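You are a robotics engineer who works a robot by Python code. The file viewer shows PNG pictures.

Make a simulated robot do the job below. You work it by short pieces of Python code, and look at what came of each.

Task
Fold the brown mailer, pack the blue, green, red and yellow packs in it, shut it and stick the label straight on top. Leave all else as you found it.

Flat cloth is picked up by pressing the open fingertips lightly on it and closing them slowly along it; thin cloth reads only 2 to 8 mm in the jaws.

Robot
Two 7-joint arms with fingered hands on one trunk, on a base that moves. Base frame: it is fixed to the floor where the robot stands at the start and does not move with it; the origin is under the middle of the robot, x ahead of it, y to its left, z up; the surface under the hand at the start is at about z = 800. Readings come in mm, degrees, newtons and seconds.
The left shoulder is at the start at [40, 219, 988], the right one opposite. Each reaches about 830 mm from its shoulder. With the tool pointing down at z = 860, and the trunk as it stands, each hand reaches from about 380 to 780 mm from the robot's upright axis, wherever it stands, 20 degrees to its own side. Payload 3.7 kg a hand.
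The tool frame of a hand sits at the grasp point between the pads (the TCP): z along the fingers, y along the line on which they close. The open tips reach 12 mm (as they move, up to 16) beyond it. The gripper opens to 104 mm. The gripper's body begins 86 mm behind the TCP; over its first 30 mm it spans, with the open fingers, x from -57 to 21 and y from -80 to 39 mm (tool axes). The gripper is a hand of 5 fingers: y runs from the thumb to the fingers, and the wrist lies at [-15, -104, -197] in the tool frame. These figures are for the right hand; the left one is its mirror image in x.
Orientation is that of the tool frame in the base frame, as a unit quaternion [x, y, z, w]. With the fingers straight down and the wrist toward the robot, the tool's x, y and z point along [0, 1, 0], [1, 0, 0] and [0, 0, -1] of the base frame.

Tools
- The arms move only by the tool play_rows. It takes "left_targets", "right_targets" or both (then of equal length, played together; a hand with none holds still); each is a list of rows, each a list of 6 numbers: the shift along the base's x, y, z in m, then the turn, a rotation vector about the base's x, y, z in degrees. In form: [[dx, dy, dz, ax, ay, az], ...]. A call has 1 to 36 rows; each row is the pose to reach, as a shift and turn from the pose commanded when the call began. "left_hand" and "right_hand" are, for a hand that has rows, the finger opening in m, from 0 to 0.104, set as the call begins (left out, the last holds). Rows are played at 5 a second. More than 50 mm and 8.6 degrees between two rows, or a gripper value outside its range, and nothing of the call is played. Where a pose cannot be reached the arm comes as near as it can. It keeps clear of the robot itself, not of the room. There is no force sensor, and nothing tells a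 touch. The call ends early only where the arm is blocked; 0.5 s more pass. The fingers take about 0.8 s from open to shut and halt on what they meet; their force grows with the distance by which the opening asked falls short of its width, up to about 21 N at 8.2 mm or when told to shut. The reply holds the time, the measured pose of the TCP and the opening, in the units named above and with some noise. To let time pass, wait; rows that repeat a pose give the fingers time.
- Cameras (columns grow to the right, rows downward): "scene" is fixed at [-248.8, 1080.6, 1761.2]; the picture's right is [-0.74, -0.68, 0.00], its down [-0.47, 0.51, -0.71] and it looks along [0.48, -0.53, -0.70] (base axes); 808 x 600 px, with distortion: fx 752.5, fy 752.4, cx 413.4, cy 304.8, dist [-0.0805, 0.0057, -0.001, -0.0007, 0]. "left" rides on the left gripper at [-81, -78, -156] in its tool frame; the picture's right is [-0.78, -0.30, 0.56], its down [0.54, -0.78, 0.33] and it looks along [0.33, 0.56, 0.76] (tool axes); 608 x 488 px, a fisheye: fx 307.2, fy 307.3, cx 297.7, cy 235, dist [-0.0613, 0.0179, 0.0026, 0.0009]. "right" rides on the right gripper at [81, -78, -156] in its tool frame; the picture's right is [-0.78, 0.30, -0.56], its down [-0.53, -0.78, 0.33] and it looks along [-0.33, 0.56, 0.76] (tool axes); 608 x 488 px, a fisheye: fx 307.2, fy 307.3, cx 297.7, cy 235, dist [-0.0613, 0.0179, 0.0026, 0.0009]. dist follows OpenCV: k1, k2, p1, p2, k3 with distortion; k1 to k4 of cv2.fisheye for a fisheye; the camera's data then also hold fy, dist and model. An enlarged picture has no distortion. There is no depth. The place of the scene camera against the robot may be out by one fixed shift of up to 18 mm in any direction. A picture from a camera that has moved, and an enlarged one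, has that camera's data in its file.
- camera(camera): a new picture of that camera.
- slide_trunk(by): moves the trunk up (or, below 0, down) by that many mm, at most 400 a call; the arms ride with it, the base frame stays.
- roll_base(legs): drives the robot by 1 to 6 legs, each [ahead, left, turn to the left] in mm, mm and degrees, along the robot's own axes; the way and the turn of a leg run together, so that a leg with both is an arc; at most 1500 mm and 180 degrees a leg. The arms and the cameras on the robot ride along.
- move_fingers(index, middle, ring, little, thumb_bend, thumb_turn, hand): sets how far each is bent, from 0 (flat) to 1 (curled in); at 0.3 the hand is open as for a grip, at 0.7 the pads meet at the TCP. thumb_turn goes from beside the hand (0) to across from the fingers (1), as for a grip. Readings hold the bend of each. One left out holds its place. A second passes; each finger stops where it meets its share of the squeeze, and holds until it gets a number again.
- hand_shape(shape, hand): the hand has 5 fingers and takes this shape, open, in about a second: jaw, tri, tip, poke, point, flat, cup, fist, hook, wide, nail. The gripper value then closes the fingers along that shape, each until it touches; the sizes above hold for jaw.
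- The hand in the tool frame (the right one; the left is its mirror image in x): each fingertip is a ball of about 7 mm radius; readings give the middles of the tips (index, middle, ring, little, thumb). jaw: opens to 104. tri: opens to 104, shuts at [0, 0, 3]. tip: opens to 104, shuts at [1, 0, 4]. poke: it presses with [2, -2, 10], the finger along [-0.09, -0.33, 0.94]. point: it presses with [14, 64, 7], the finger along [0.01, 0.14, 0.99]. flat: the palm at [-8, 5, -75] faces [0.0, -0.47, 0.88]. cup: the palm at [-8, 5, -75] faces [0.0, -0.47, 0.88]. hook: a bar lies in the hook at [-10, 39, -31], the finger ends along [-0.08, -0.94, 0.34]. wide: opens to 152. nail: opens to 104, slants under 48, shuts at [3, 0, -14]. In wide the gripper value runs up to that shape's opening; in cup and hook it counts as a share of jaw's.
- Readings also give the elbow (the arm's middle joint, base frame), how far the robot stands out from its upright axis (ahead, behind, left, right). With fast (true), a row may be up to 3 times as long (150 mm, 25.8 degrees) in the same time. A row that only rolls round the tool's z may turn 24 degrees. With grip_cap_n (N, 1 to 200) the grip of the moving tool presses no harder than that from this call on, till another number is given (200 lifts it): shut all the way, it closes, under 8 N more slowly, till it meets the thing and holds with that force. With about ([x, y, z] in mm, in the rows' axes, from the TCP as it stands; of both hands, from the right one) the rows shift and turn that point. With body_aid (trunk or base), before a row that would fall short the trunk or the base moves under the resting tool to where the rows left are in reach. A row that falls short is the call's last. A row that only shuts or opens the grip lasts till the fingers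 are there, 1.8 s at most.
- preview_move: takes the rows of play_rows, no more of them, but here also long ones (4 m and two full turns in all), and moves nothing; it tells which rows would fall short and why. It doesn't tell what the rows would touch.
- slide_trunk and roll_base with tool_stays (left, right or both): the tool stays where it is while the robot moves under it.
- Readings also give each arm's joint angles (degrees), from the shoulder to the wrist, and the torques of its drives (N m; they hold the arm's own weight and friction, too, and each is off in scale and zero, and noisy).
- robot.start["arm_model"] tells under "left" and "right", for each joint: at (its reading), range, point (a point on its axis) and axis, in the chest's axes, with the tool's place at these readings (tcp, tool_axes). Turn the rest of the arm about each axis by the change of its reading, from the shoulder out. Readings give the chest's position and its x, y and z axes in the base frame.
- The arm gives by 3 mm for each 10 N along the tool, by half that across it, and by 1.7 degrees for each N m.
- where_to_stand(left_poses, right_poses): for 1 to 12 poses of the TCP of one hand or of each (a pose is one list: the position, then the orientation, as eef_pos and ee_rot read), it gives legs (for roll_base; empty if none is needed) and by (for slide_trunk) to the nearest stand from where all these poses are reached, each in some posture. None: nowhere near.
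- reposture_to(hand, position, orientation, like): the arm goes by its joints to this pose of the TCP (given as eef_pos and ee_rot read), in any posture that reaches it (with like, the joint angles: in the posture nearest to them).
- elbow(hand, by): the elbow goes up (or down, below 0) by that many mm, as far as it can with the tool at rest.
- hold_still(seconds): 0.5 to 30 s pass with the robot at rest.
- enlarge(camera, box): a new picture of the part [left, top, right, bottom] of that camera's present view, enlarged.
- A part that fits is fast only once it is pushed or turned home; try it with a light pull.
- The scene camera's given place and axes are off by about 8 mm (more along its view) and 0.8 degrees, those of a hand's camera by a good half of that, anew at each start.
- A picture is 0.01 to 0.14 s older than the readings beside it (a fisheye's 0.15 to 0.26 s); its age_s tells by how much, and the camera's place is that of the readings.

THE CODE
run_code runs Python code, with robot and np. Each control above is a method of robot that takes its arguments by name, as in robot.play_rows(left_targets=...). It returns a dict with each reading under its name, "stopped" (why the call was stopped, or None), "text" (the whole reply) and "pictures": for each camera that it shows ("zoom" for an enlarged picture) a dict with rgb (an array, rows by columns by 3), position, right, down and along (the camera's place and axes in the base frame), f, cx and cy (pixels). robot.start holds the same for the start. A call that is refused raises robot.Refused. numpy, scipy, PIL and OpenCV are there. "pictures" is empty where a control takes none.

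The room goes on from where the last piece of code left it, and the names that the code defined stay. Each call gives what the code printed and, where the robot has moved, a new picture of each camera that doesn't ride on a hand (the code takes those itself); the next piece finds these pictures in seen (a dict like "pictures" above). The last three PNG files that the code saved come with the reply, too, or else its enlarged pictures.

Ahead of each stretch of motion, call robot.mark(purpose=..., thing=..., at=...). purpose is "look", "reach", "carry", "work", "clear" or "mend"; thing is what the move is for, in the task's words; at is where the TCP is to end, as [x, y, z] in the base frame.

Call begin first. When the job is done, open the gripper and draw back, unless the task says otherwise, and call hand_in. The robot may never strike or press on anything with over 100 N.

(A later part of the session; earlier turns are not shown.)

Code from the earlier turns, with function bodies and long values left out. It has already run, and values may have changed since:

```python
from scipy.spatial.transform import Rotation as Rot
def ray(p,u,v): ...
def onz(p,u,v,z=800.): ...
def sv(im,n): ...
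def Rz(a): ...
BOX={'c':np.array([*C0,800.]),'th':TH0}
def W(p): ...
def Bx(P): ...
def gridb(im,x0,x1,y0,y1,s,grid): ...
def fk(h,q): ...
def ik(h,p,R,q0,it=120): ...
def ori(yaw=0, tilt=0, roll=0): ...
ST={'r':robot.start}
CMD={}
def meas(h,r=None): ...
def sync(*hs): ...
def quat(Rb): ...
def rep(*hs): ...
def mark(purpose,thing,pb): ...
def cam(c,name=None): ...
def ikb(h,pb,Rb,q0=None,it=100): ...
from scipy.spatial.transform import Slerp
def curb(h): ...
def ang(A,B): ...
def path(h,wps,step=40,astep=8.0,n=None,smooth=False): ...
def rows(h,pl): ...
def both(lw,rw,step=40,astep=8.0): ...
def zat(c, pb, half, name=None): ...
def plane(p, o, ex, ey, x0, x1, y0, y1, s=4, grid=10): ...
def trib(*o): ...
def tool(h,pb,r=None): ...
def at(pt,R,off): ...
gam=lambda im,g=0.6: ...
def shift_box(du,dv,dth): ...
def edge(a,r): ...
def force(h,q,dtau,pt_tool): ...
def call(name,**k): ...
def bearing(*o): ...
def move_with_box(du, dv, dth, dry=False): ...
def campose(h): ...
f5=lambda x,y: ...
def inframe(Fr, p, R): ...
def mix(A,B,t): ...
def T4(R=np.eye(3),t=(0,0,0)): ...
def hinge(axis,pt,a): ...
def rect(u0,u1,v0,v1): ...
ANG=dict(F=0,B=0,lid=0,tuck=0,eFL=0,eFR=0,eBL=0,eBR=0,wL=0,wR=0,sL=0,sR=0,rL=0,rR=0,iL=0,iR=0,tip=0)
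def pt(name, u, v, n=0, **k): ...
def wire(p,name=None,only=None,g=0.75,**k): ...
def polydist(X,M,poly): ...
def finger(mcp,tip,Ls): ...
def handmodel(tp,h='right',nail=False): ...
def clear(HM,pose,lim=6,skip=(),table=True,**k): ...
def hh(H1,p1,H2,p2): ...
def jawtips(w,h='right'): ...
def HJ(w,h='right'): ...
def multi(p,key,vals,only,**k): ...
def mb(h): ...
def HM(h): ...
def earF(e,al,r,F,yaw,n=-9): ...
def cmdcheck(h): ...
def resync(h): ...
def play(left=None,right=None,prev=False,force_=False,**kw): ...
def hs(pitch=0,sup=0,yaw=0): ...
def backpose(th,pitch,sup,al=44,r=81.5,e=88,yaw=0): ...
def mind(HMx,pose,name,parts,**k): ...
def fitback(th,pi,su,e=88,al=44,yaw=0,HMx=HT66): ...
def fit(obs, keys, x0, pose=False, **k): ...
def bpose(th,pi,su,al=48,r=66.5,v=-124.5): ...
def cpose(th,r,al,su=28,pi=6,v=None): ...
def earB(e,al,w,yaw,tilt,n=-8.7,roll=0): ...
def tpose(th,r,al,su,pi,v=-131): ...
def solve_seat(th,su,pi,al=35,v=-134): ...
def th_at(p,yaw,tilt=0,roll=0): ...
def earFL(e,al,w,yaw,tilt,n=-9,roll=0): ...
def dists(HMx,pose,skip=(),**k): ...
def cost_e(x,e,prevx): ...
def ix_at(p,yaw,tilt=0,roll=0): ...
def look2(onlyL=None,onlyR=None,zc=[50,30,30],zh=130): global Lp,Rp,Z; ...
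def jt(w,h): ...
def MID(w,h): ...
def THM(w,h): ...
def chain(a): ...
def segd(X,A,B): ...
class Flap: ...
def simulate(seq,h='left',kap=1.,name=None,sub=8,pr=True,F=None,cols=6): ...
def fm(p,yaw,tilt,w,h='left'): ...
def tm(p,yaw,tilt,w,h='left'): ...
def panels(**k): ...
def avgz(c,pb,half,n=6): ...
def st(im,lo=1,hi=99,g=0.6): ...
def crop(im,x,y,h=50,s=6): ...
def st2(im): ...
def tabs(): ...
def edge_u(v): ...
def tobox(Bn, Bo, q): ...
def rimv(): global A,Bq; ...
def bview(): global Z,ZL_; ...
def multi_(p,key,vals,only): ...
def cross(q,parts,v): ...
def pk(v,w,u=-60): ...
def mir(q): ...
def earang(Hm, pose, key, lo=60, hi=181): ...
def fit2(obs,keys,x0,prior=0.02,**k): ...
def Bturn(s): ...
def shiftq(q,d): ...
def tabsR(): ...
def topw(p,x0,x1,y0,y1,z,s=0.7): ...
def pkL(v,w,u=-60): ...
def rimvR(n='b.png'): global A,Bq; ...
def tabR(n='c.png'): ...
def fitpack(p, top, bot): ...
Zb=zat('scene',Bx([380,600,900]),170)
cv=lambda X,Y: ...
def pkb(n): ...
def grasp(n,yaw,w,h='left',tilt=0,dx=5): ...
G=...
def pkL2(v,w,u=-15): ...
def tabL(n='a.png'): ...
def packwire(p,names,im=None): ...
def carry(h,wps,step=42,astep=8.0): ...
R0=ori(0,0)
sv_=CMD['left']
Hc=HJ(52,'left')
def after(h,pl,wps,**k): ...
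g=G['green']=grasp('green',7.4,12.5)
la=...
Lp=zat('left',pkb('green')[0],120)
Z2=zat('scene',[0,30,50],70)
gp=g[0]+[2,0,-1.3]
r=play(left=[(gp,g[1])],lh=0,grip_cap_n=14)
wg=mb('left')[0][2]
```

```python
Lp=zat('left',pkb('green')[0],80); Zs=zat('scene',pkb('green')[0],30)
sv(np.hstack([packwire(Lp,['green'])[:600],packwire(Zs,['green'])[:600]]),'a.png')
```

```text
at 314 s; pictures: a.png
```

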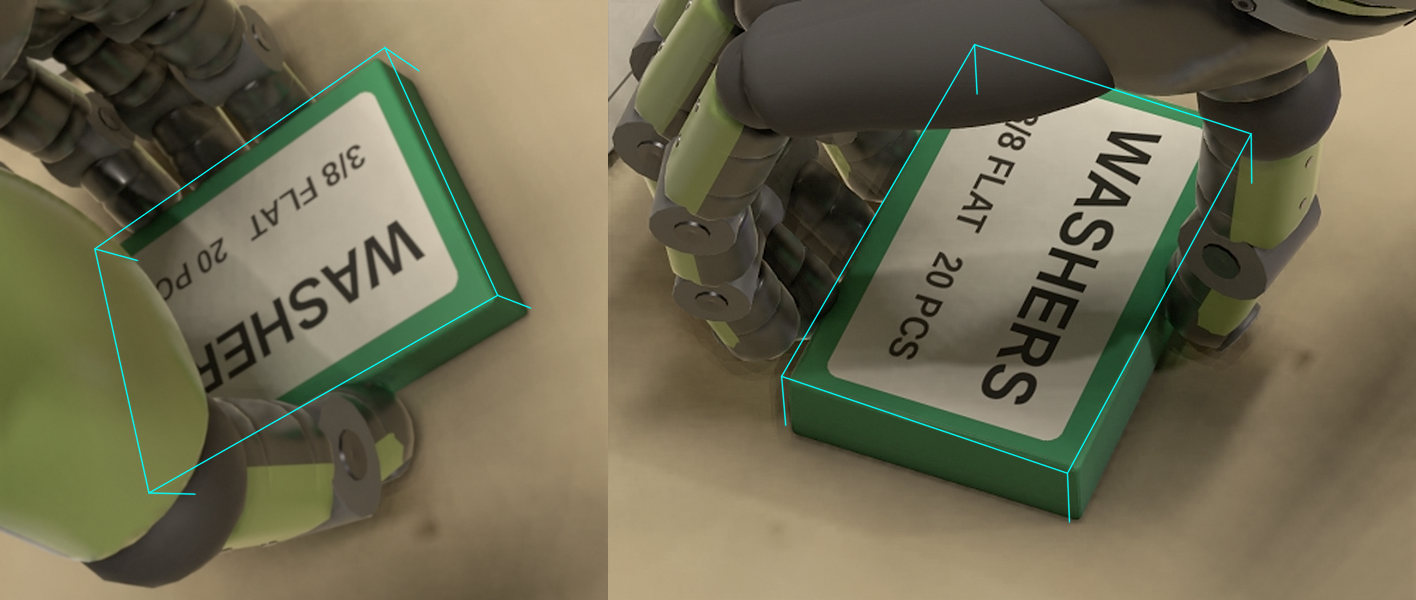

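```python
la=[(gp+[0,0,8],g[1])]
la=after('left',la,[(gp+[-2,-12,50],ori(7)),((-78,340,112),ori(5)),((-32,120,126),ori(2)),((0,-38,118),R0),((4,-58,85),R0),((4,-58,42),R0)])
la+=[(np.array([4,-58,w]),R0) for w in (24,wg+3-1.6)]
mark('carry','green pack',la[-1][0])
r=play(left=la); print(r['left_fingertips'],wg)
Lp=zat('left',[0,-30,15],150); sv(gam(Lp['rgb'],.7),'a.png')
g=G['red2']=grasp('red',-50.8,12.5)
lb=[(np.array([4,-58,w]),R0) for w in (wg+1.4,wg+1.4,24)]
lb=after('left',lb,[((4,-58,62),R0),((0,-48,104),ori(-1)),((-50,60,125),ori(-16)),((-160,260,112),ori(-42)),(g[0]+[2,-6,58],g[1]),(g[0]+[0,0,30],g[1])])
play(left=lb,prev=True)
```

```text
t 318.4 stopped None
left [  3.8 -60.2  15.6]  err [-0.2 -2.2  1.9] [ 0.2 -0.1 -0.7] w 42.6 jaw bend [0.54, 0.54, 0.54, 0.58, 0.54, 1.0]
   tips [[31.8, -66.0, 11.9], [31.7, -49.7, 11.4], [32.6, -33.9, 15.4], [29.2, -17.2, 27.7], [-26.8, -58.3, 12.7]]
   q [66.3, 7.6, -82.7, 87.4, 29.9, -84.1, 77.7] tau [16.57, -1.85, 6.01, 1.92, -0.77, 0.36, 0.01] elbow [-184.  241.  207.]
[[-5.5, 28.1, 3.7], [10.8, 27.8, 4.3], [26.7, 28.5, 0.4], [43.4, 24.9, -11.9], [1.5, -30.6, 2.8]] 12.299999999999955
every row is in reach
left fingertips at the last pose, as now bent (base frame): [[228.0, 372.0, 840.0], [238.0, 385.0, 840.0], [249.0, 397.0, 844.0], [256.0, 412.0, 856.0], [187.0, 415.0, 841.0]]
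at 318 s; pictures: scene, a.png
```

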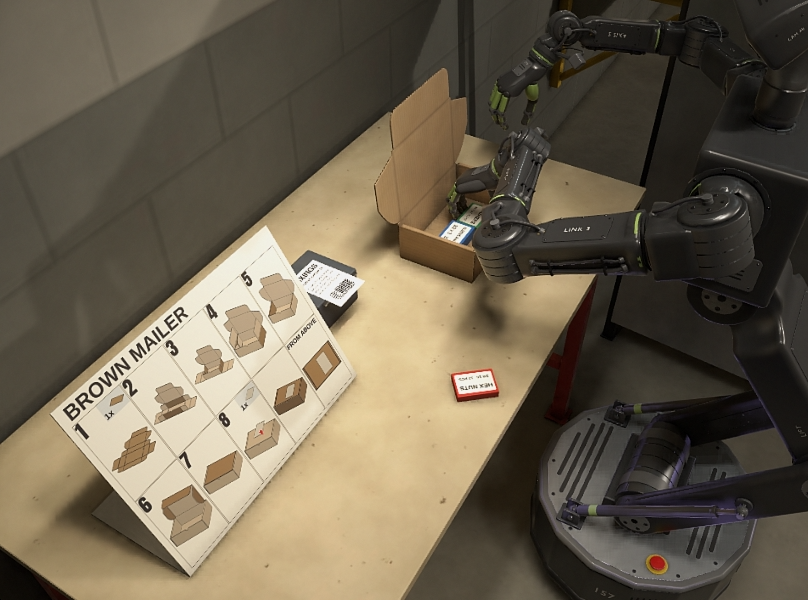

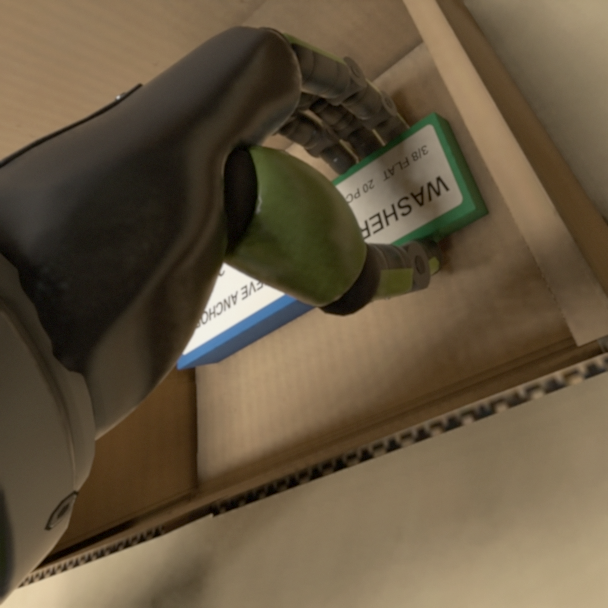

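```python
mark('reach','red pack',g[0])
r=play(left=lb,lh=70)
Lp=zat('left',pkb('red')[0],120); sv(packwire(Lp,['red']),'a.png')
Z2=zat('scene',[0,0,30],45); sv(gam(Z2['rgb'],.7),'b.png')
```

```text
t 323.3 stopped None
left [-205.   351.2   43.4]  err [-0.4 -1.2  0.9] [-0.1  0.1 -0.6] w 71.9 jaw bend [0.43, 0.43, 0.43, 0.43, 0.42, 0.99]
   tips [[-183.3, 315.6, 38.7], [-170.6, 325.3, 39.5], [-157.1, 335.4, 42.4], [-144.3, 343.0, 57.1], [-231.4, 384.4, 40.7]]
   q [53.7, 101.6, -78.3, 122.8, 111.3, -36.0, -47.1] tau [3.96, 6.38, 6.37, 0.59, 0.21, 0.51, 0.07] elbow [-512.  529.  364.]
at 323 s; pictures: scene, a.png, b.png
```

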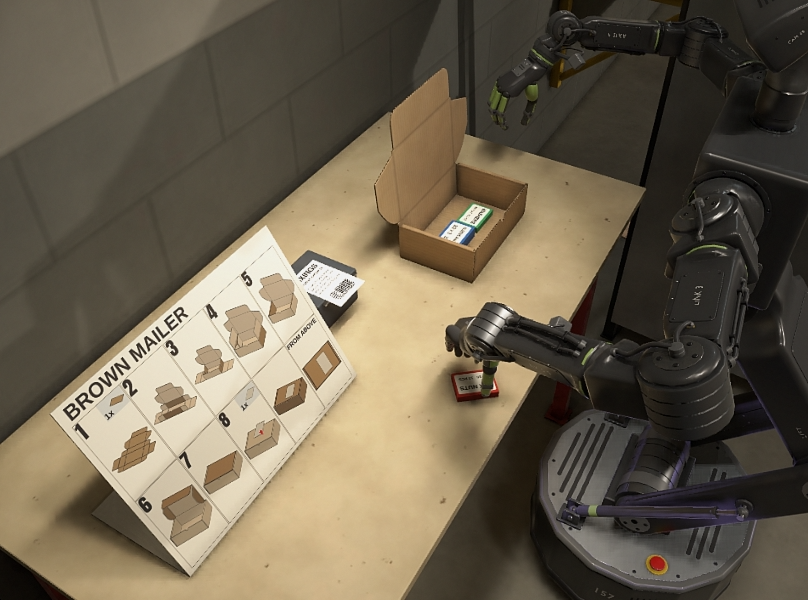

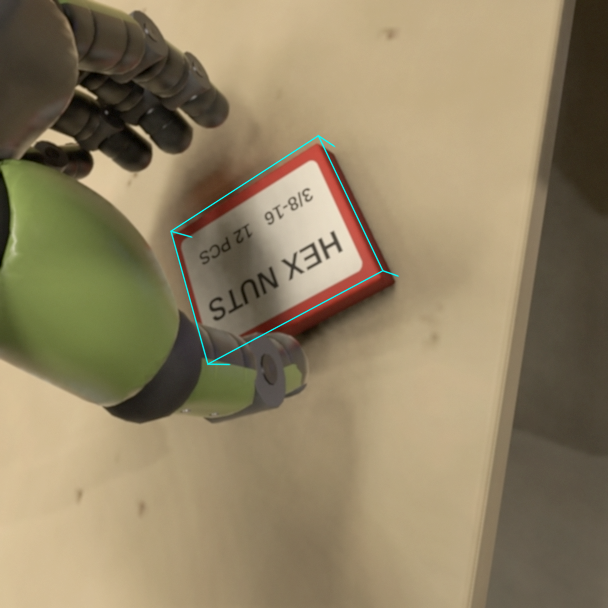

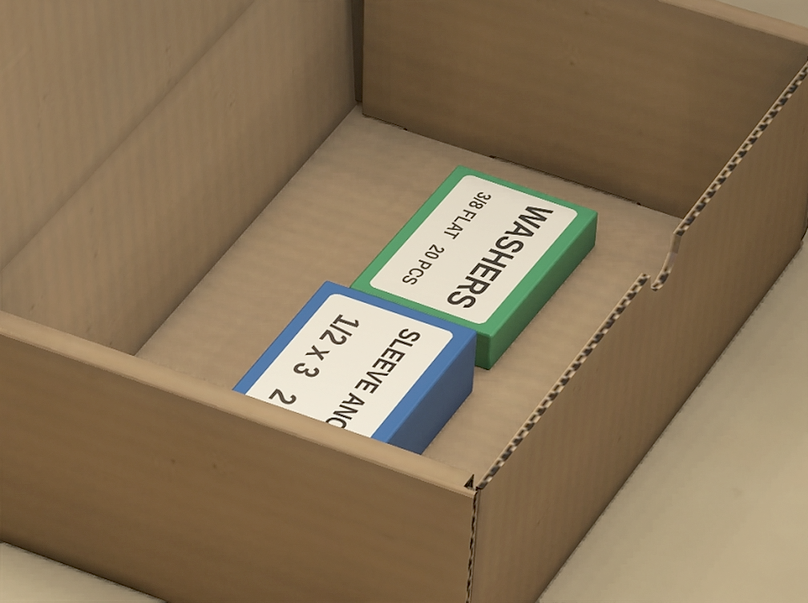

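```python
print('blue end',[Bx(onz(Z2,*p,826)).round() for p in ((327,281),(475,329))],'green',[Bx(onz(Z2,*p,816)).round() for p in ((460,166),(598,211),(490,338))])
gp=g[0]+[-0.5,1.5,-0.8]
r=play(left=[(gp+[0,0,d],g[1]) for d in (10,0)],quiet=True)
r=play(left=[(gp,g[1])],lh=0,grip_cap_n=14); print(r['left_fingertips'])
wg=mb('left')[0][2]
assert 42<r['left_grip_width']<56
la=[(gp+[0,0,8],g[1])]
la=after('left',la,[(gp+[6,-10,52],ori(-49)),((-140,265,112),ori(-34)),((-45,115,128),ori(-10)),((0,52,118),R0),((4,43,85),R0),((4,43,56),R0)])
la+=[(np.array([4,43,w]),R0) for w in (44,wg+26-1.6)]
mark('carry','red pack',la[-1][0])
r=play(left=la); print(r['left_fingertips'],wg)
Lp=zat('left',[0,30,35],130); sv(gam(Lp['rgb'],.7),'a.png')
Z2=zat('scene',[0,20,30],45); sv(gam(Z2['rgb'],.7),'b.png')
```

```text
blue end [array([29., -3., 26.]), array([-21.,  -4.,  26.])] green [array([ 26., -89.,  16.]), array([-23., -89.,  16.]), array([-22., -14.,  16.])]
t 325.8 stopped None
left [-205.6  353.8   12.8]  err [-0.6 -0.1  1.1] [ 0.   0.  -0.6] w 45.9 jaw bend [0.54, 0.54, 0.54, 0.46, 0.52, 1.0]
   tips [[-193.0, 327.5, 9.0], [-178.9, 338.7, 9.0], [-166.5, 350.2, 13.2], [-146.7, 348.5, 24.8], [-226.5, 379.0, 9.9]]
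   q [51.3, 99.2, -81.5, 120.5, 110.6, -31.5, -49.8] tau [5.15, 7.24, 5.93, 1.42, 0.22, 0.54, 0.1] elbow [-502.  530.  352.]
[[-6.6, 28.5, 3.8], [11.4, 28.5, 3.8], [28.3, 27.3, -0.4], [42.7, 41.0, -12.0], [-0.6, -32.7, 2.9]]
t 329.3 stopped None
left [ 3.9 40.6 39.1]  err [-0.1 -2.4  1.9] [ 0.2 -0.  -0.7] w 45.5 jaw bend [0.54, 0.54, 0.54, 0.45, 0.52, 1.0]
   tips [[31.9, 33.8, 34.5], [32.6, 51.7, 35.3], [32.4, 67.2, 38.3], [46.7, 82.9, 51.5], [-29.8, 40.6, 35.6]]
   q [64.9, 24.5, -76.8, 101.4, 32.9, -84.6, 71.6] tau [15.23, -0.96, 5.76, 2.47, -0.78, 0.19, 0.08] elbow [-209.  330.  213.]
[[-6.5, 28.0, 4.6], [11.4, 28.5, 3.8], [26.9, 28.2, 0.9], [42.8, 42.3, -12.3], [-0.4, -33.7, 3.5]] 12.799999999999955
at 329 s; pictures: scene, a.png, b.png
```

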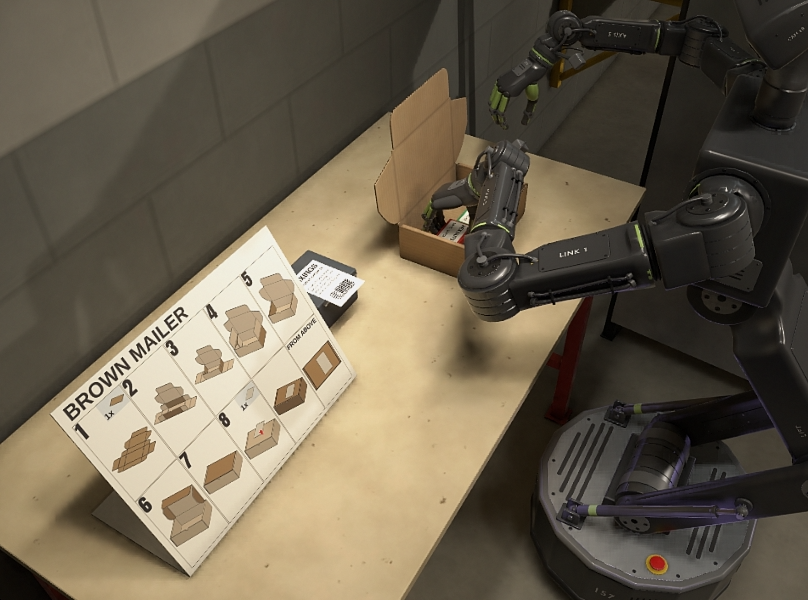

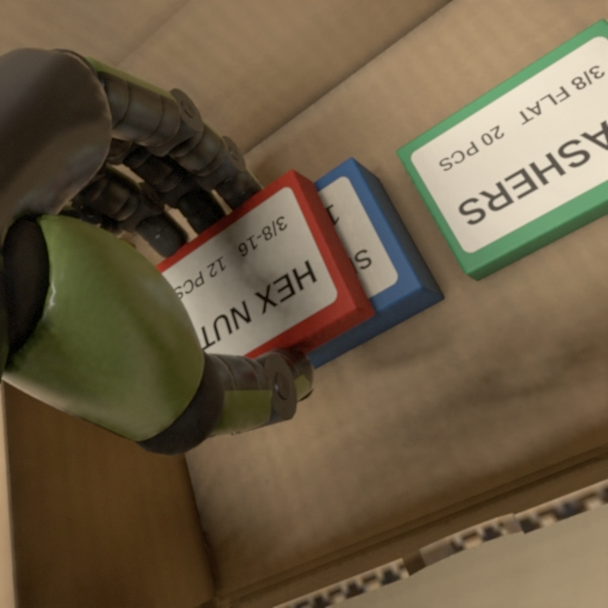

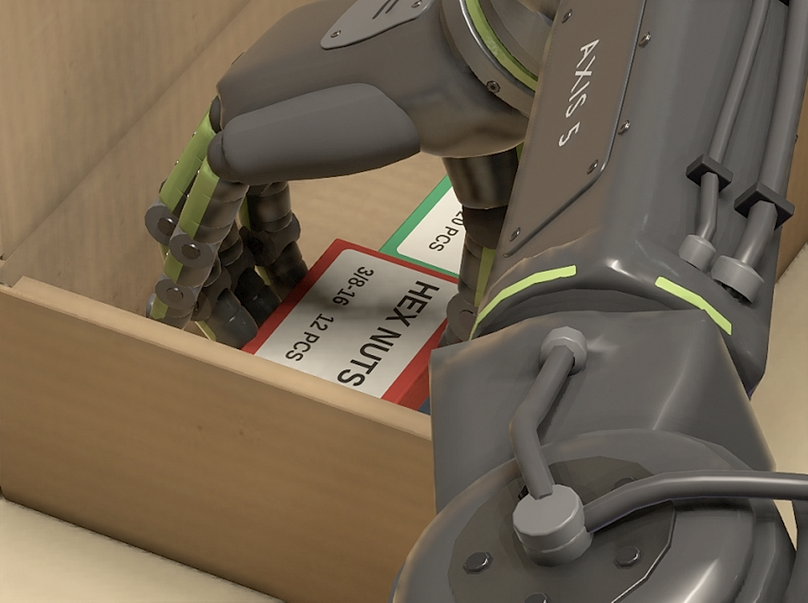

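```python
def hsk(psi,p,h='left'):
    ps,pp=np.radians(psi),np.radians(p)
    y=np.array([np.sin(ps),np.cos(ps),0]); z=np.array([np.cos(ps)*np.cos(pp),-np.sin(ps)*np.cos(pp),-np.sin(pp)]); R=np.stack([np.cross(y,z),y,z],1)
    return R if h=='left' else np.diag([1,-1,1.])@R@np.diag([-1,1,1.])
def wingpose(a,phi,psi,p=20,s=103,d=46,h='left',B=85,n=0):
    sg=1 if h=='left' else -1; k='wL' if h=='left' else 'wR'
    P=pt(k,157+s,sg*(114+d),n,**{'B':B,'lid':phi+90-B,k:a})
    return at(P,hsk(psi,p,h),[0,0,3])
ANG.update(B=85,lid=1,F=89.5,sR=90,sL=90,rL=88,iL=92,rR=88,iR=92)
st_=[(0,-4,75),(30,-4,62),(60,-4,47),(93,-2,30),(93,20,30),(93,40,30)]
HJ8={h:HJ(3,h) for h in ('left','right')}
for du in (0,-55):
    print('shift',du)
    for h in ('left','right'):
        q=[60,40,-70,110,30,-60,60] if h=='left' else ST['r']['right_joint angles']
        for a,phi,psi in st_:
            P=wingpose(a,phi,psi,h=h); k=ikb(h,P[0]+[du,0,0],P[1],q); q=k[0]
            print(h,a,phi,P[0].round(),k, clear(HJ8[h],P,lim=10,skip=('wL','wR'),lid=phi+5,wL=a,wR=a) if du==0 and h=='left' else '')
q=grasp('yellow',36.5,12.5,'right')
for du in (-45,-55,-70): print(du,ikb('right',q[0]+[du,0,0],q[1]),ikb('right',q[0]+[du,0,60],q[1])[1])
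print([j['range'] for j in robot.start['arm_model']['right']['joints']] if 'joints' in robot.start['arm_model']['right'] else robot.start['arm_model']['right']['range'])
```

```text
shift 0
left 0 -4 [ 93. 163. 182.] (array([ 48.,  52., -49.,  94.,  79., -23.,  65.]), np.float64(0.0), np.float64(0.0), 50, array([-316.,  455.,  208.])) []
left 30 -4 [ 69. 156. 184.] (array([ 27.,  40., -22., 110.,  37., -43.,  91.]), np.float64(0.0), np.float64(0.0), 34, array([-347.,  409.,  122.])) []
left 60 -4 [ 52. 139. 185.] (array([ 19.,  17., -13., 121.,   7., -61.,  94.]), np.float64(0.0), np.float64(0.0), 23, array([-361.,  304.,   54.])) []
left 93 -2 [ 41. 113. 184.] (array([ 18.,   4., -23., 122., -26., -72., 106.]), np.float64(0.0), np.float64(0.0), 22, array([-362.,  228.,   39.])) []
left 93 20 [  5. 113. 161.] (array([  9.,   4., -24., 128., -30., -70., 107.]), np.float64(0.0), np.float64(0.0), 16, array([-407.,  228.,   25.])) []
left 93 40 [-18. 113. 129.] (array([  2.,   5., -24., 129., -34., -64., 109.]), np.float64(0.0), np.float64(0.0), 15, array([-451.,  230.,   19.])) ['sL-lit3 9', 'rL-lit3 9']
right 0 -4 [  93. -163.  182.] (array([ 74.,  58., -86.,  96.,  63.,  -8.,  95.]), np.float64(0.0), np.float64(0.0), 48, array([-296., -484.,  283.])) 
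right 30 -4 [  69. -156.  184.] (array([ 29.,  42., -27., 111.,  33., -42.,  97.]), np.float64(0.0), np.float64(0.0), 33, array([-338., -429.,  130.])) 
right 60 -4 [  52. -139.  185.] (array([ 19.,  17., -15., 121.,   5., -62.,  95.]), np.float64(0.0), np.float64(0.0), 23, array([-355., -311.,   51.])) 
right 93 -2 [  41. -113.  184.] (array([ 18.,   3., -25., 122., -28., -73., 107.]), np.float64(0.0), np.float64(0.0), 22, array([-357., -234.,   38.])) 
right 93 20 [   5. -113.  161.] (array([ 10.,   3., -26., 127., -32., -71., 108.]), np.float64(0.0), np.float64(0.0), 17, array([-402., -235.,   24.])) 
right 93 40 [ -18. -113.  129.] (array([  2.,   4., -26., 128., -36., -65., 110.]), np.float64(0.0), np.float64(0.0), 16, array([-446., -237.,   17.])) 
shift -55
left 0 -4 [ 93. 163. 182.] (array([ 40.,  60., -45., 108.,  67., -22.,  79.]), np.float64(0.0), np.float64(0.0), 36, array([-357.,  480.,  213.])) 
left 30 -4 [ 69. 156. 184.] (array([ 17.,  40., -15., 122.,  34., -47.,  92.]), np.float64(0.0), np.float64(0.0), 22, array([-390.,  415.,  106.])) 
left 60 -4 [ 52. 139. 185.] (array([ 11.,  17., -11., 132.,   6., -65.,  94.]), np.float64(0.0), np.float64(0.0), 12, array([-402.,  304.,   40.])) 
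left 93 -2 [ 41. 113. 184.] (array([ 10.,   4., -25., 133., -29., -75., 104.]), np.float64(0.0), np.float64(0.0), 11, array([-403.,  225.,   26.])) 
left 93 20 [  5. 113. 161.] (array([  1.,   4., -27., 137., -34., -71., 106.]), np.float64(0.0), np.float64(0.0), 7, array([-455.,  227.,   18.])) 
left 93 40 [-18. 113. 129.] (array([ -8.,   5., -27., 138., -39., -64., 110.]), np.float64(0.0), np.float64(0.0), 6, array([-504.,  233.,   19.])) 
right 0 -4 [  93. -163.  182.] (array([ 56.,  64., -66., 109.,  50., -15., 103.]), np.float64(0.0), np.float64(0.0), 35, array([-341., -503.,  253.])) 
right 30 -4 [  69. -156.  184.] (array([ 18.,  42., -18., 123.,  30., -47.,  98.]), np.float64(0.0), np.float64(0.0), 21, array([-380., -433.,  111.])) 
right 60 -4 [  52. -139.  185.] (array([ 11.,  16., -13., 133.,   3., -66.,  95.]), np.float64(0.0), np.float64(0.0), 11, array([-396., -311.,   37.])) 
right 93 -2 [  41. -113.  184.] (array([ 11.,   3., -27., 132., -32., -76., 105.]), np.float64(0.0), np.float64(0.0), 12, array([-399., -230.,   25.])) 
right 93 20 [   5. -113.  161.] (array([  1.,   3., -29., 137., -37., -72., 106.]), np.float64(0.0), np.float64(0.0), 7, array([-450., -234.,   17.])) 
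right 93 40 [ -18. -113.  129.] (array([ -8.,   4., -30., 137., -42., -65., 111.]), np.float64(0.0), np.float64(0.0), 7, array([-499., -240.,   17.])) 
-45 (array([ 75.,  25., -79.,  33., -80.,  50., 142.]), np.float64(0.0), np.float64(0.0), 30, array([-187., -341.,  259.])) 0.0
-55 (array([ 74.,  29., -80.,  40., -81.,  48., 146.]), np.float64(0.0), np.float64(0.0), 26, array([-196., -359.,  259.])) 0.0
-70 (array([ 73.,  33., -80.,  49., -84.,  47., 152.]), np.float64(0.0), np.float64(0.0), 20, array([-207., -381.,  257.])) 0.0
[[-66.0, 170.0], [-23.0, 147.0], [-147.0, 147.0], [2.0, 144.0], [-164.0, 164.0], [-115.0, 115.0], [-172.0, 172.0]]
at 329 s; pictures: none, as the robot has not moved
```

```python
d=ray(Zb,331,59); o=Bx(Zb['position']); db=Rz(BOX['th']).T@d; print('board top corner',(o+db*(434-o[1])/db[1]).round())
lb=[(np.array([4,43,w]),R0) for w in (wg+24.4,wg+24.4,46)]
lb=after('left',lb,[((4,43,75),R0),((0,54,112),ori(-1,2)),((-15,150,150),Slerp([0,1],Rot.from_matrix([R0,hsk(75,20)]))(0.33).as_matrix()),((-10,225,175),Slerp([0,1],Rot.from_matrix([R0,hsk(75,20)]))(0.66).as_matrix())])
for q in lb[3:]: print(q[0].round(),clear(HJ(70,'left'),q,lim=15,table=False),clear(HJ(70,'left'),(q[0]+[50,0,0],q[1]),lim=15,table=False) if q is lb[-1] else '')
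gy=G['yellow']=grasp('yellow',36.5,12.5,'right')
rb=path('right',[((130,-262,92),ori(38,0))],n=8)
print([clear(HJ(70),q,lim=20) for q in rb],clear(HJ(70),(rb[-1][0]+[50,0,0],rb[-1][1]),lim=20))
play(left=lb,right=rb,prev=True); print(len(lb))
```

```text
board top corner [128. 434. 267.]
[ 4. 43. 81.] [] 
[ -0.  55. 113.] [] 
[ -5.  77. 128.] [] 
[-11. 107. 138.] [] 
[-14. 138. 146.] [] 
[-15. 162. 154.] [] 
[-15. 185. 162.] [] 
[-13. 206. 169.] [] 
[-10. 225. 175.] [] []
[[], [], [], [], [], [], [], []] []
every row is in reach
left fingertips at the last pose, as now bent (base frame): [[456.0, 317.0, 979.0], [452.0, 328.0, 967.0], [447.0, 341.0, 958.0], [452.0, 365.0, 956.0], [397.0, 298.0, 973.0]]
right fingertips at the last pose, as now bent (base frame): [[679.0, -112.0, 887.0], [693.0, -123.0, 887.0], [706.0, -133.0, 891.0], [718.0, -141.0, 903.0], [654.0, -152.0, 888.0]]
12
at 329 s; pictures: scene
```

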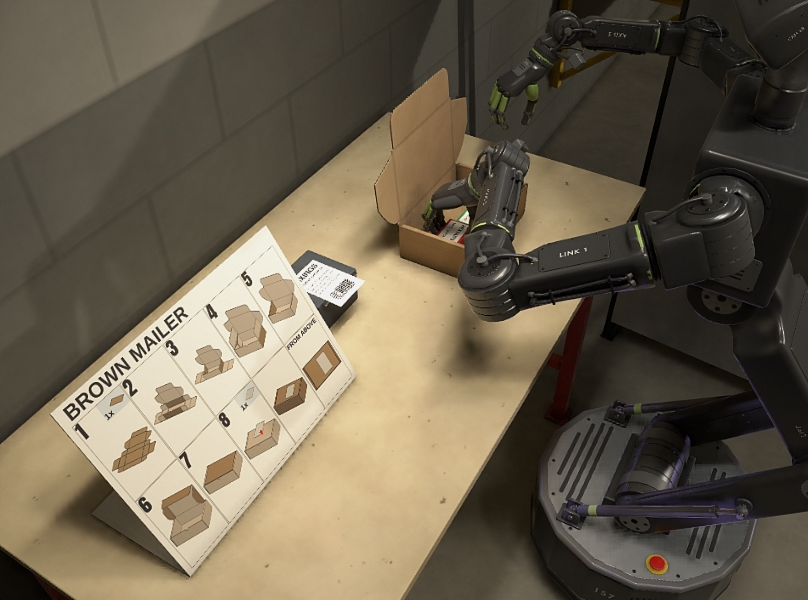

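```python
def roll(leg):
    x,y,hd=ST['r']['robot x, y, heading']
    r=call('roll_base',legs=[leg]); x1,y1,h1=r['robot x, y, heading']; print(r['robot x, y, heading'],r['stopped'],r['chest position'])
    T=Rz(h1-hd)
    for h in CMD: CMD[h]=(T@(CMD[h][0]-[x,y,0])+[x1,y1,0],T@CMD[h][1])
    rep(); return r
mark('reach','yellow pack',gy[0])
r=play(left=lb,right=path('right',[((130,-262,92),ori(38,0))],n=12),lh=70,rh=68,quiet=True)
r=roll([52,0,0])
Rp=zat('right',pkb('yellow')[0],110); sv(packwire(Rp,['yellow']),'a.png')
Z2=zat('scene',[0,0,30],45); sv(gam(Z2['rgb'],.7),'b.png')
```

```text
[34.8, -7.4, 13.0] None [38.5, -8.7, 1134.4]
t 333.7 stopped None
left [ 40.6 223.7 176.1]  err [-0.3 -2.6  1.1] [ 0.3 -0.4 -0.4] w 70.0 jaw bend [0.43, 0.43, 0.43, 0.43, 0.43, 0.99]
   tips [[82.7, 223.6, 179.4], [81.5, 236.2, 167.7], [80.0, 249.7, 158.8], [78.0, 270.3, 156.6], [-1.2, 214.5, 172.4]]
   q [47.0, 73.1, -47.1, 115.3, 74.6, -37.7, 64.0] tau [10.0, 6.87, 7.38, 1.32, -0.27, 1.19, 0.05] elbow [-341.  517.  274.]
right [ 178.2 -265.7   90. ]  err [-1.8 -4.8 -2. ] [-0.5  0.5  0.5] w 67.9 jaw bend [0.44, 0.43, 0.44, 0.44, 0.44, 0.99]
   tips [[205.9, -235.4, 85.8], [217.2, -248.5, 85.4], [228.0, -261.5, 90.1], [237.6, -273.4, 101.1], [145.6, -292.1, 87.1]]
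   q [77.4, 41.9, -74.7, 62.8, -88.8, 57.4, 157.9] tau [17.91, 1.46, 4.62, 1.1, 0.28, -0.76, 0.08] elbow [-178. -417.  286.]
at 334 s; pictures: scene, a.png, b.png
```

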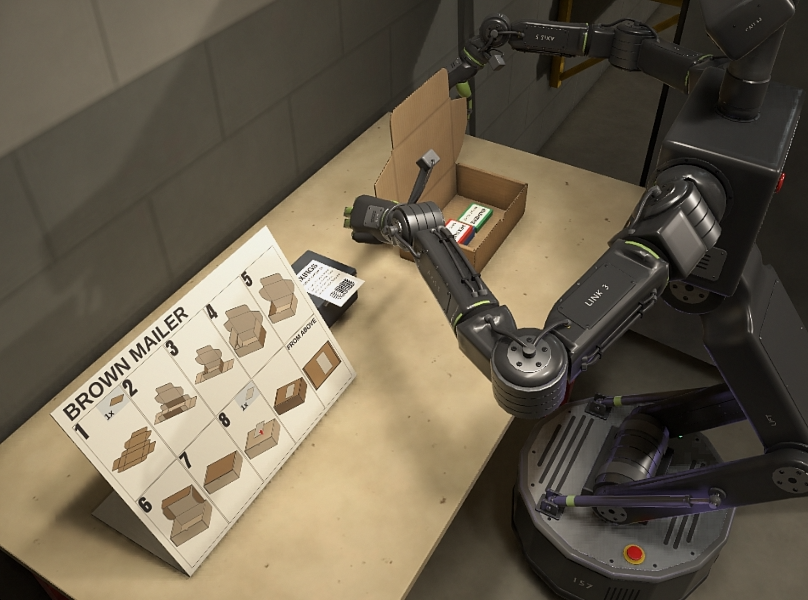

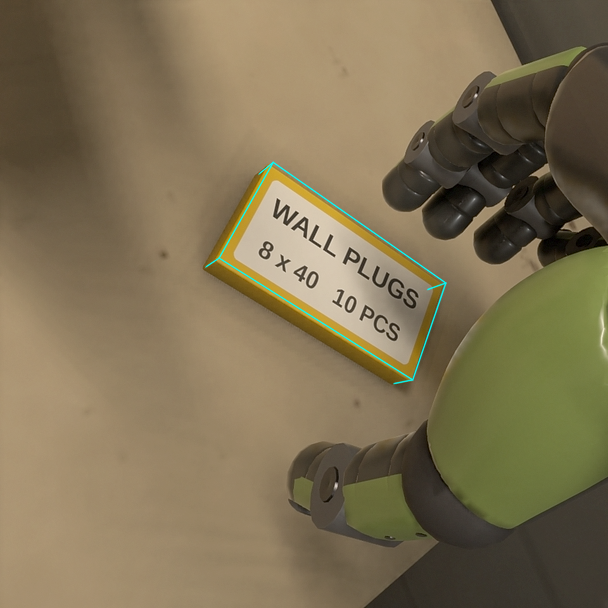

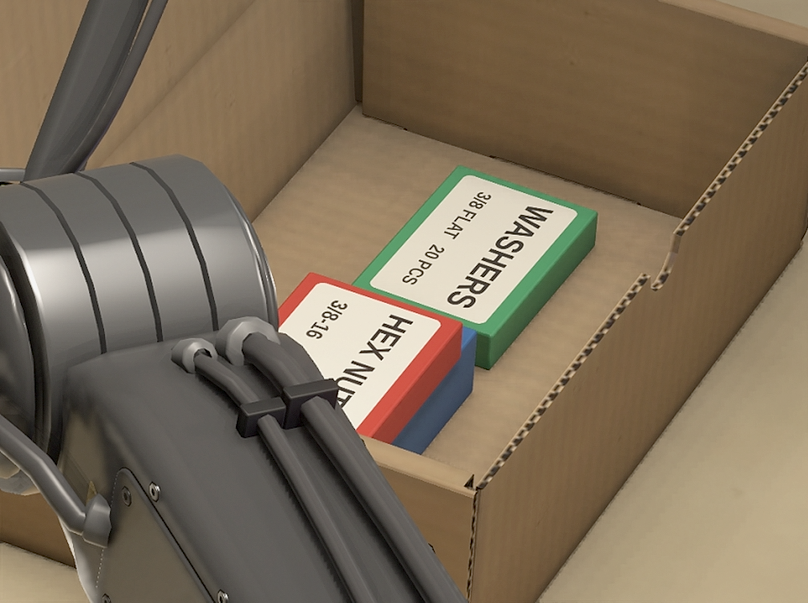

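```python
gp=gy[0]+[1.5,4.3,2.2]
ra=carry('right',[(gp+[-6,-2,42],gy[1]),(gp+[0,0,16],gy[1])])+[(gp,gy[1])]
r=play(right=ra,quiet=True)
r=play(right=[(gp,gy[1])],rh=0,grip_cap_n=10); print(r['right_fingertips'])
wg=mb('right')[0][2]
Rp=zat('right',pkb('yellow')[0],90); sv(packwire(Rp,['yellow']),'a.png')
# reach test for the place, as if the base stood 112 mm further back
for yaw in (0,90):
    D=np.array([112,0,0])
    t=[(gp+[0,0,10],gy[1])]
    t=after('right',t,[(gp+[-15,-8,70],gy[1]),(np.array([40,-235,118])+D,ori(36.5+(yaw-36.5)*.3)),(np.array([0,-90,122])+D,ori(yaw)),(np.array([3,-50,90])+D,ori(yaw)),(np.array([3,-50,30])+D,ori(yaw))])
    print(yaw); play(right=t,prev=True)
```

```text
t 336.5 stopped None
right [ 220.7 -244.9   14.8]  err [-1.9 -3.9  0.1] [-0.6  0.4  0.3] w 40.8 jaw bend [0.56, 0.56, 0.57, 0.44, 0.53, 1.0]
   tips [[237.2, -225.4, 10.5], [248.2, -238.1, 11.0], [257.6, -252.4, 14.3], [281.6, -253.9, 26.6], [195.9, -262.3, 12.2]]
   q [72.8, 27.5, -73.4, 38.8, -86.6, 51.5, 145.5] tau [19.07, 1.94, 3.2, 1.18, 0.36, -0.63, 0.07] elbow [-142. -350.  255.]
[[5.8, 25.0, 4.0], [-11.0, 26.2, 3.6], [-28.1, 25.1, 0.3], [-43.7, 43.3, -12.1], [0.9, -30.2, 2.9]]
0
right hand would fall short: row 7, 8, 9, 10, 11, 12 (row 7: joint 5, 7 at its end (1 is at the shoulder); short by 29.0 mm and 5.0 degrees; another posture of the arm reaches the last pose; with body_aid the robot looks for a place from which the rows are in reach)
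right fingertips at the last pose, as now bent (base frame): [[632.0, 81.0, 825.0], [637.0, 65.0, 825.0], [640.0, 48.0, 829.0], [661.0, 38.0, 841.0], [580.0, 64.0, 826.0]]
90
every row is in reach
right fingertips at the last pose, as now bent (base frame): [[598.0, 93.0, 825.0], [614.0, 98.0, 825.0], [631.0, 100.0, 829.0], [641.0, 122.0, 841.0], [615.0, 40.0, 826.0]]
at 336 s; pictures: scene, a.png
```

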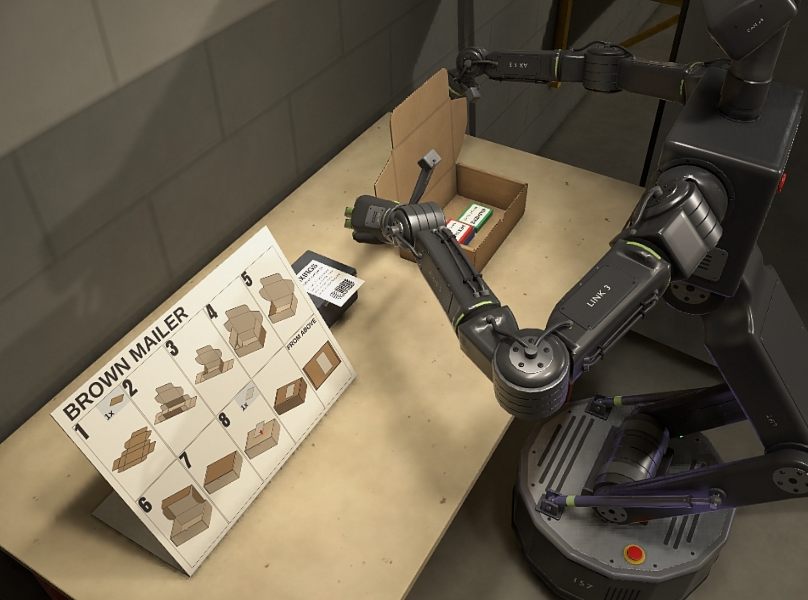

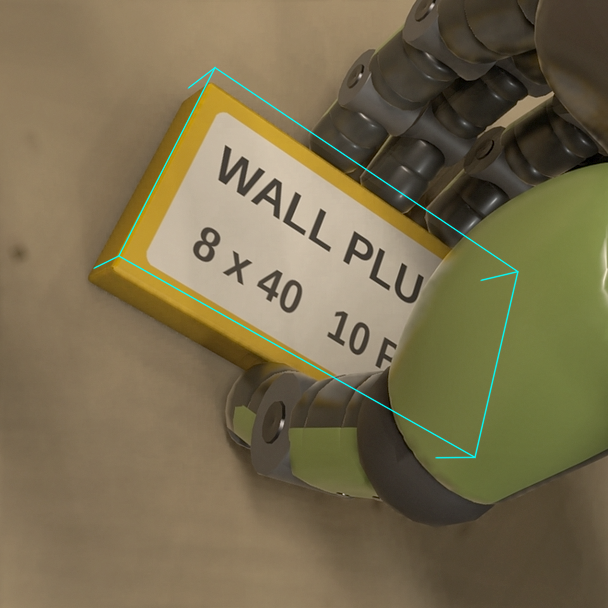

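```python
ra=[(gp+[0,0,8],gy[1])]
ra=after('right',ra,[(gp+[-6,-6,50],ori(39)),(gp+[-45,-16,98],ori(50))])
print([clear(HJ(45),q,lim=15) for q in ra],[clear(HJ(45),(ra[-1][0]-[d,0,0],ra[-1][1]),lim=15) for d in (30,60,90,115)])
mark('carry','yellow pack',[-3,-50,30])
r=play(right=ra); print(r['right_fingertips'])
assert r['right_grip_width']>36
r=roll([-115,0,0])
Rp=zat('right',mb('right')[0],110); sv(gam(Rp['rgb'],.7),'a.png')
```

```text
[['wR-cam 13', 'table-mid3 12'], [], [], []] [[], [], [], []]
t 337.8 stopped None
right [ 174.  -261.2  114.7]  err [-3.5 -4.2  2. ] [-0.6  0.   0.1] w 39.7 jaw bend [0.56, 0.56, 0.57, 0.44, 0.53, 1.0]
   tips [[185.6, -238.3, 110.4], [199.2, -248.8, 110.0], [210.5, -259.1, 114.3], [235.4, -255.8, 126.7], [154.0, -283.8, 112.1]]
   q [78.9, 39.5, -71.1, 56.9, -82.2, 65.0, 141.6] tau [17.66, 0.51, 4.6, 0.88, 0.48, -0.55, -0.06] elbow [-170. -408.  295.]
[[5.8, 25.0, 4.0], [-11.3, 25.7, 4.5], [-26.6, 25.0, 0.3], [-43.7, 43.3, -12.1], [0.9, -30.2, 2.9]]
[-73.2, -36.7, 13.3] None [-74.1, -34.7, 1135.2]
t 339.6 stopped None
left [-73.6 222.7 176.4]  err [-1.8 -1.5  1.4] [ 0.2 -0.5 -0.7] w 70.0 jaw bend [0.43, 0.43, 0.43, 0.43, 0.43, 0.99]
   tips [[-31.5, 222.6, 179.8], [-32.7, 235.1, 168.0], [-34.2, 248.6, 159.2], [-36.2, 269.3, 156.9], [-115.4, 213.5, 172.7]]
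   q [47.0, 73.0, -47.1, 115.1, 74.6, -37.8, 64.0] tau [11.27, 6.18, 7.13, 1.04, -0.07, 0.99, -0.03] elbow [-455.  513.  271.]
right [  60.6 -261.8  112.9]  err [-6.7 -3.4  0.2] [-0.6  0.3  0.3] w 39.7 jaw bend [0.56, 0.56, 0.57, 0.44, 0.53, 1.0]
   tips [[72.0, -238.8, 108.6], [85.7, -249.1, 108.1], [97.1, -259.3, 112.4], [122.0, -255.9, 124.6], [40.8, -284.6, 110.4]]
   q [78.9, 39.2, -71.0, 56.3, -81.9, 65.5, 140.9] tau [17.3, 0.94, 4.65, 0.64, 0.53, -0.46, -0.03] elbow [-284. -408.  291.]
at 340 s; pictures: scene, a.png
```

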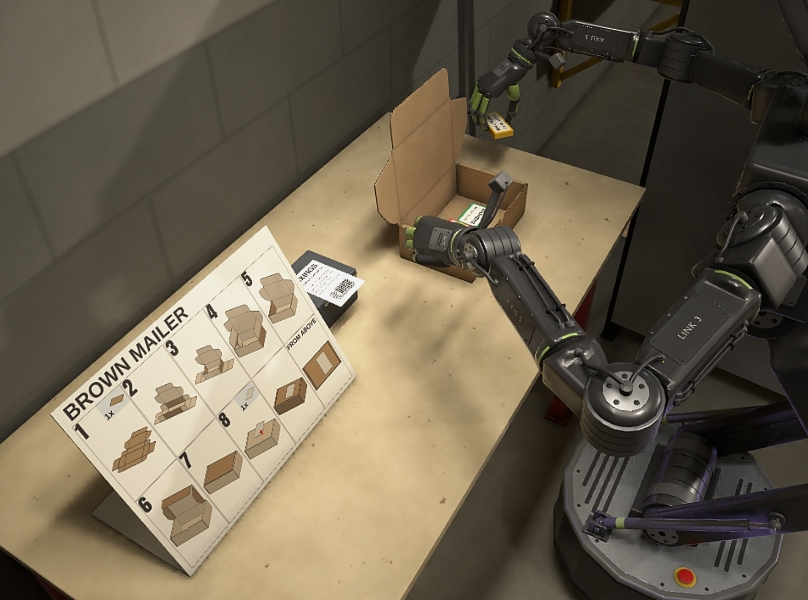

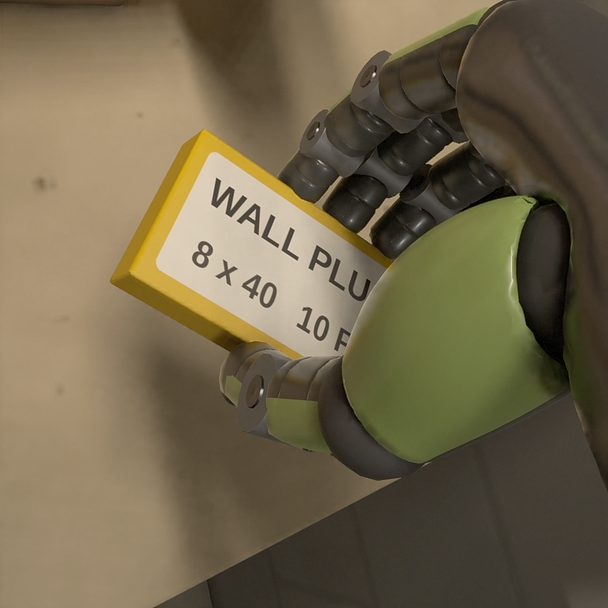

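```python
sync(); R9=ori(90)
ra=carry('right',[((18,-205,122),ori(68)),((-3,-80,120),ori(87)),((-3,-51,92),R9),((-3,-51,52),R9)])+[(np.array([-3,-51,w]),R9) for w in (38,wg+16.3)]
print([clear(HJ(45),q,lim=15,table=False) for q in ra])
r=play(right=ra); print(r['right_fingertips'],wg)
Rp=zat('right',[0,-40,25],130); sv(gam(Rp['rgb'],.7),'a.png')
Z2=zat('scene',[0,-20,30],45); sv(gam(Z2['rgb'],.7),'b.png')
```

```text
[[], ['wR-ring1 14', 'wR-ring2 15', 'wR-lit1 12', 'wR-lit2 13'], ['wR-lit1 15'], [], [], [], [], [], [], []]
t 341.9 stopped None
right [ -4.4 -50.3  32. ]  err [-1.4  0.7  0.9] [ 0.1 -0.1 -0.1] w 39.3 jaw bend [0.57, 0.56, 0.57, 0.44, 0.54, 1.0]
   tips [[-10.1, -25.3, 28.0], [6.1, -25.7, 27.4], [24.5, -24.6, 32.2], [39.4, -7.1, 44.3], [-5.2, -79.8, 29.4]]
   q [71.8, 18.6, -73.3, 54.7, -77.8, 68.8, 117.5] tau [17.03, 0.77, 3.71, 1.81, 0.52, -0.32, 0.1] elbow [-247. -304.  248.]
[[5.8, 25.0, 4.0], [-10.4, 24.6, 4.7], [-28.8, 25.7, -0.1], [-43.7, 43.3, -12.1], [0.8, -29.5, 2.5]] 14.799999999999955
at 342 s; pictures: scene, a.png, b.png
```

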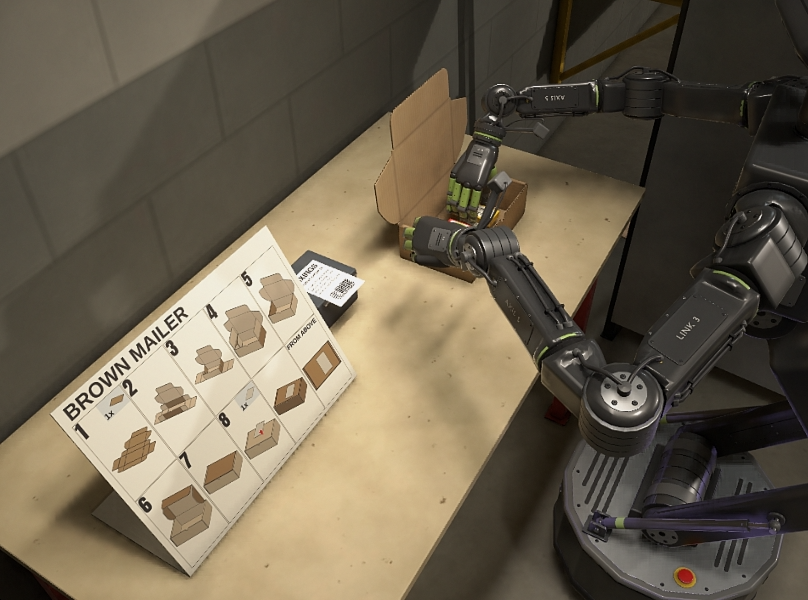

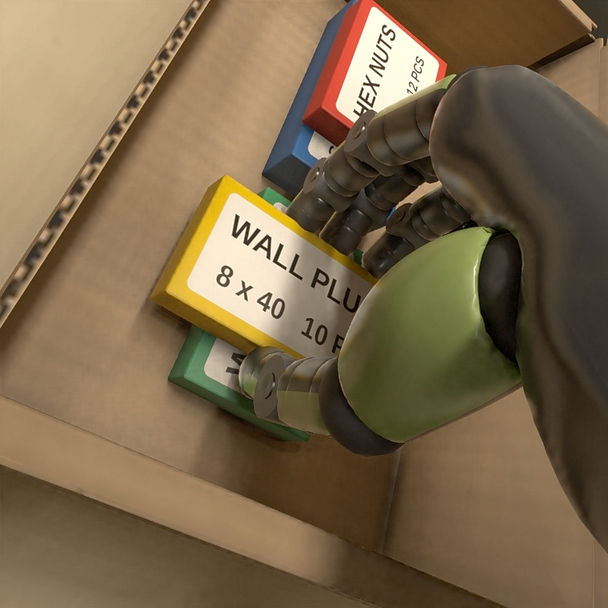

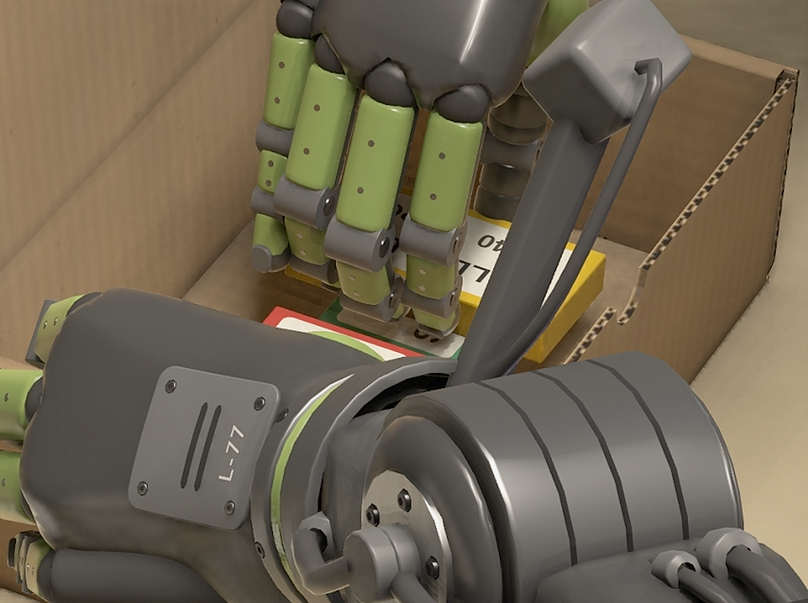

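```python
def slr(Ra,Rb,t): return Slerp([0,1],Rot.from_matrix([Ra,Rb]))(t).as_matrix()
preR=wingpose(0,-4,75,d=96,h='right'); preL=wingpose(0,-4,75,d=96,h='left')
rb=[(np.array([-3,-51,w]),R9) for w in (29.5,29.5,38)]
rb=after('right',rb,[((-3,-51,70),R9),((-4,-58,108),slr(R9,preR[1],.04)),((0,-140,145),slr(R9,preR[1],.3)),((35,-232,172),slr(R9,preR[1],.68)),((76,-236,182),slr(R9,preR[1],.92)),preR])
lb=path('left',[((20,238,180),slr(curb('left')[1],preL[1],.6)),((76,234,182),slr(curb('left')[1],preL[1],.92)),preL],n=len(rb))
print(len(rb),[ (q[0].round(),c) for q in rb for c in [clear(HJ(56),q,lim=12,table=False)] if c],[ (q[0].round(),c) for q in lb for c in [clear(HJ(56,'left'),q,lim=12,table=False)] if c])
def wingseq(h,steps): return [wingpose(a,phi,psi,h=h) for a,phi,psi in steps]
FOLD=[(0,-4,75),(8,-4,72),(18,-4,68),(30,-4,62.5),(42,-4,57),(54,-4,51),(66,-4,46),(77,-4,41),(86,-3,37),(93,-2,35)]
TILT=[(93,5,35),(93,13,35),(93,22,35),(93,31,35),(93,39,35)]
for h,pl in (('left',lb),('right',rb)):
    print(h); play(**{h:pl},prev=True)
    ap=after(h,pl,[wingpose(0,-4,75,h=h)])
    play(**{h:ap+wingseq(h,FOLD[1:]+TILT)},prev=True); print(len(ap)+14)
```

```text
22 [] []
left
every row is in reach
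left fingertips at the last pose, as now bent (base frame): [[570.0, 340.0, 986.0], [568.0, 345.0, 970.0], [563.0, 353.0, 957.0], [557.0, 370.0, 946.0], [494.0, 303.0, 981.0]]
every row is in reach
left fingertips at the last pose, as now bent (base frame): [[486.0, 245.0, 962.0], [480.0, 247.0, 946.0], [472.0, 251.0, 932.0], [456.0, 259.0, 922.0], [451.0, 168.0, 956.0]]
38
right
every row is in reach
right fingertips at the last pose, as now bent (base frame): [[649.0, -85.0, 987.0], [648.0, -91.0, 972.0], [648.0, -101.0, 957.0], [665.0, -118.0, 947.0], [594.0, -86.0, 982.0]]
every row is in reach
right fingertips at the last pose, as now bent (base frame): [[536.0, -25.0, 963.0], [533.0, -29.0, 948.0], [526.0, -37.0, 932.0], [528.0, -61.0, 922.0], [494.0, 10.0, 957.0]]
38
at 342 s; pictures: scene
```

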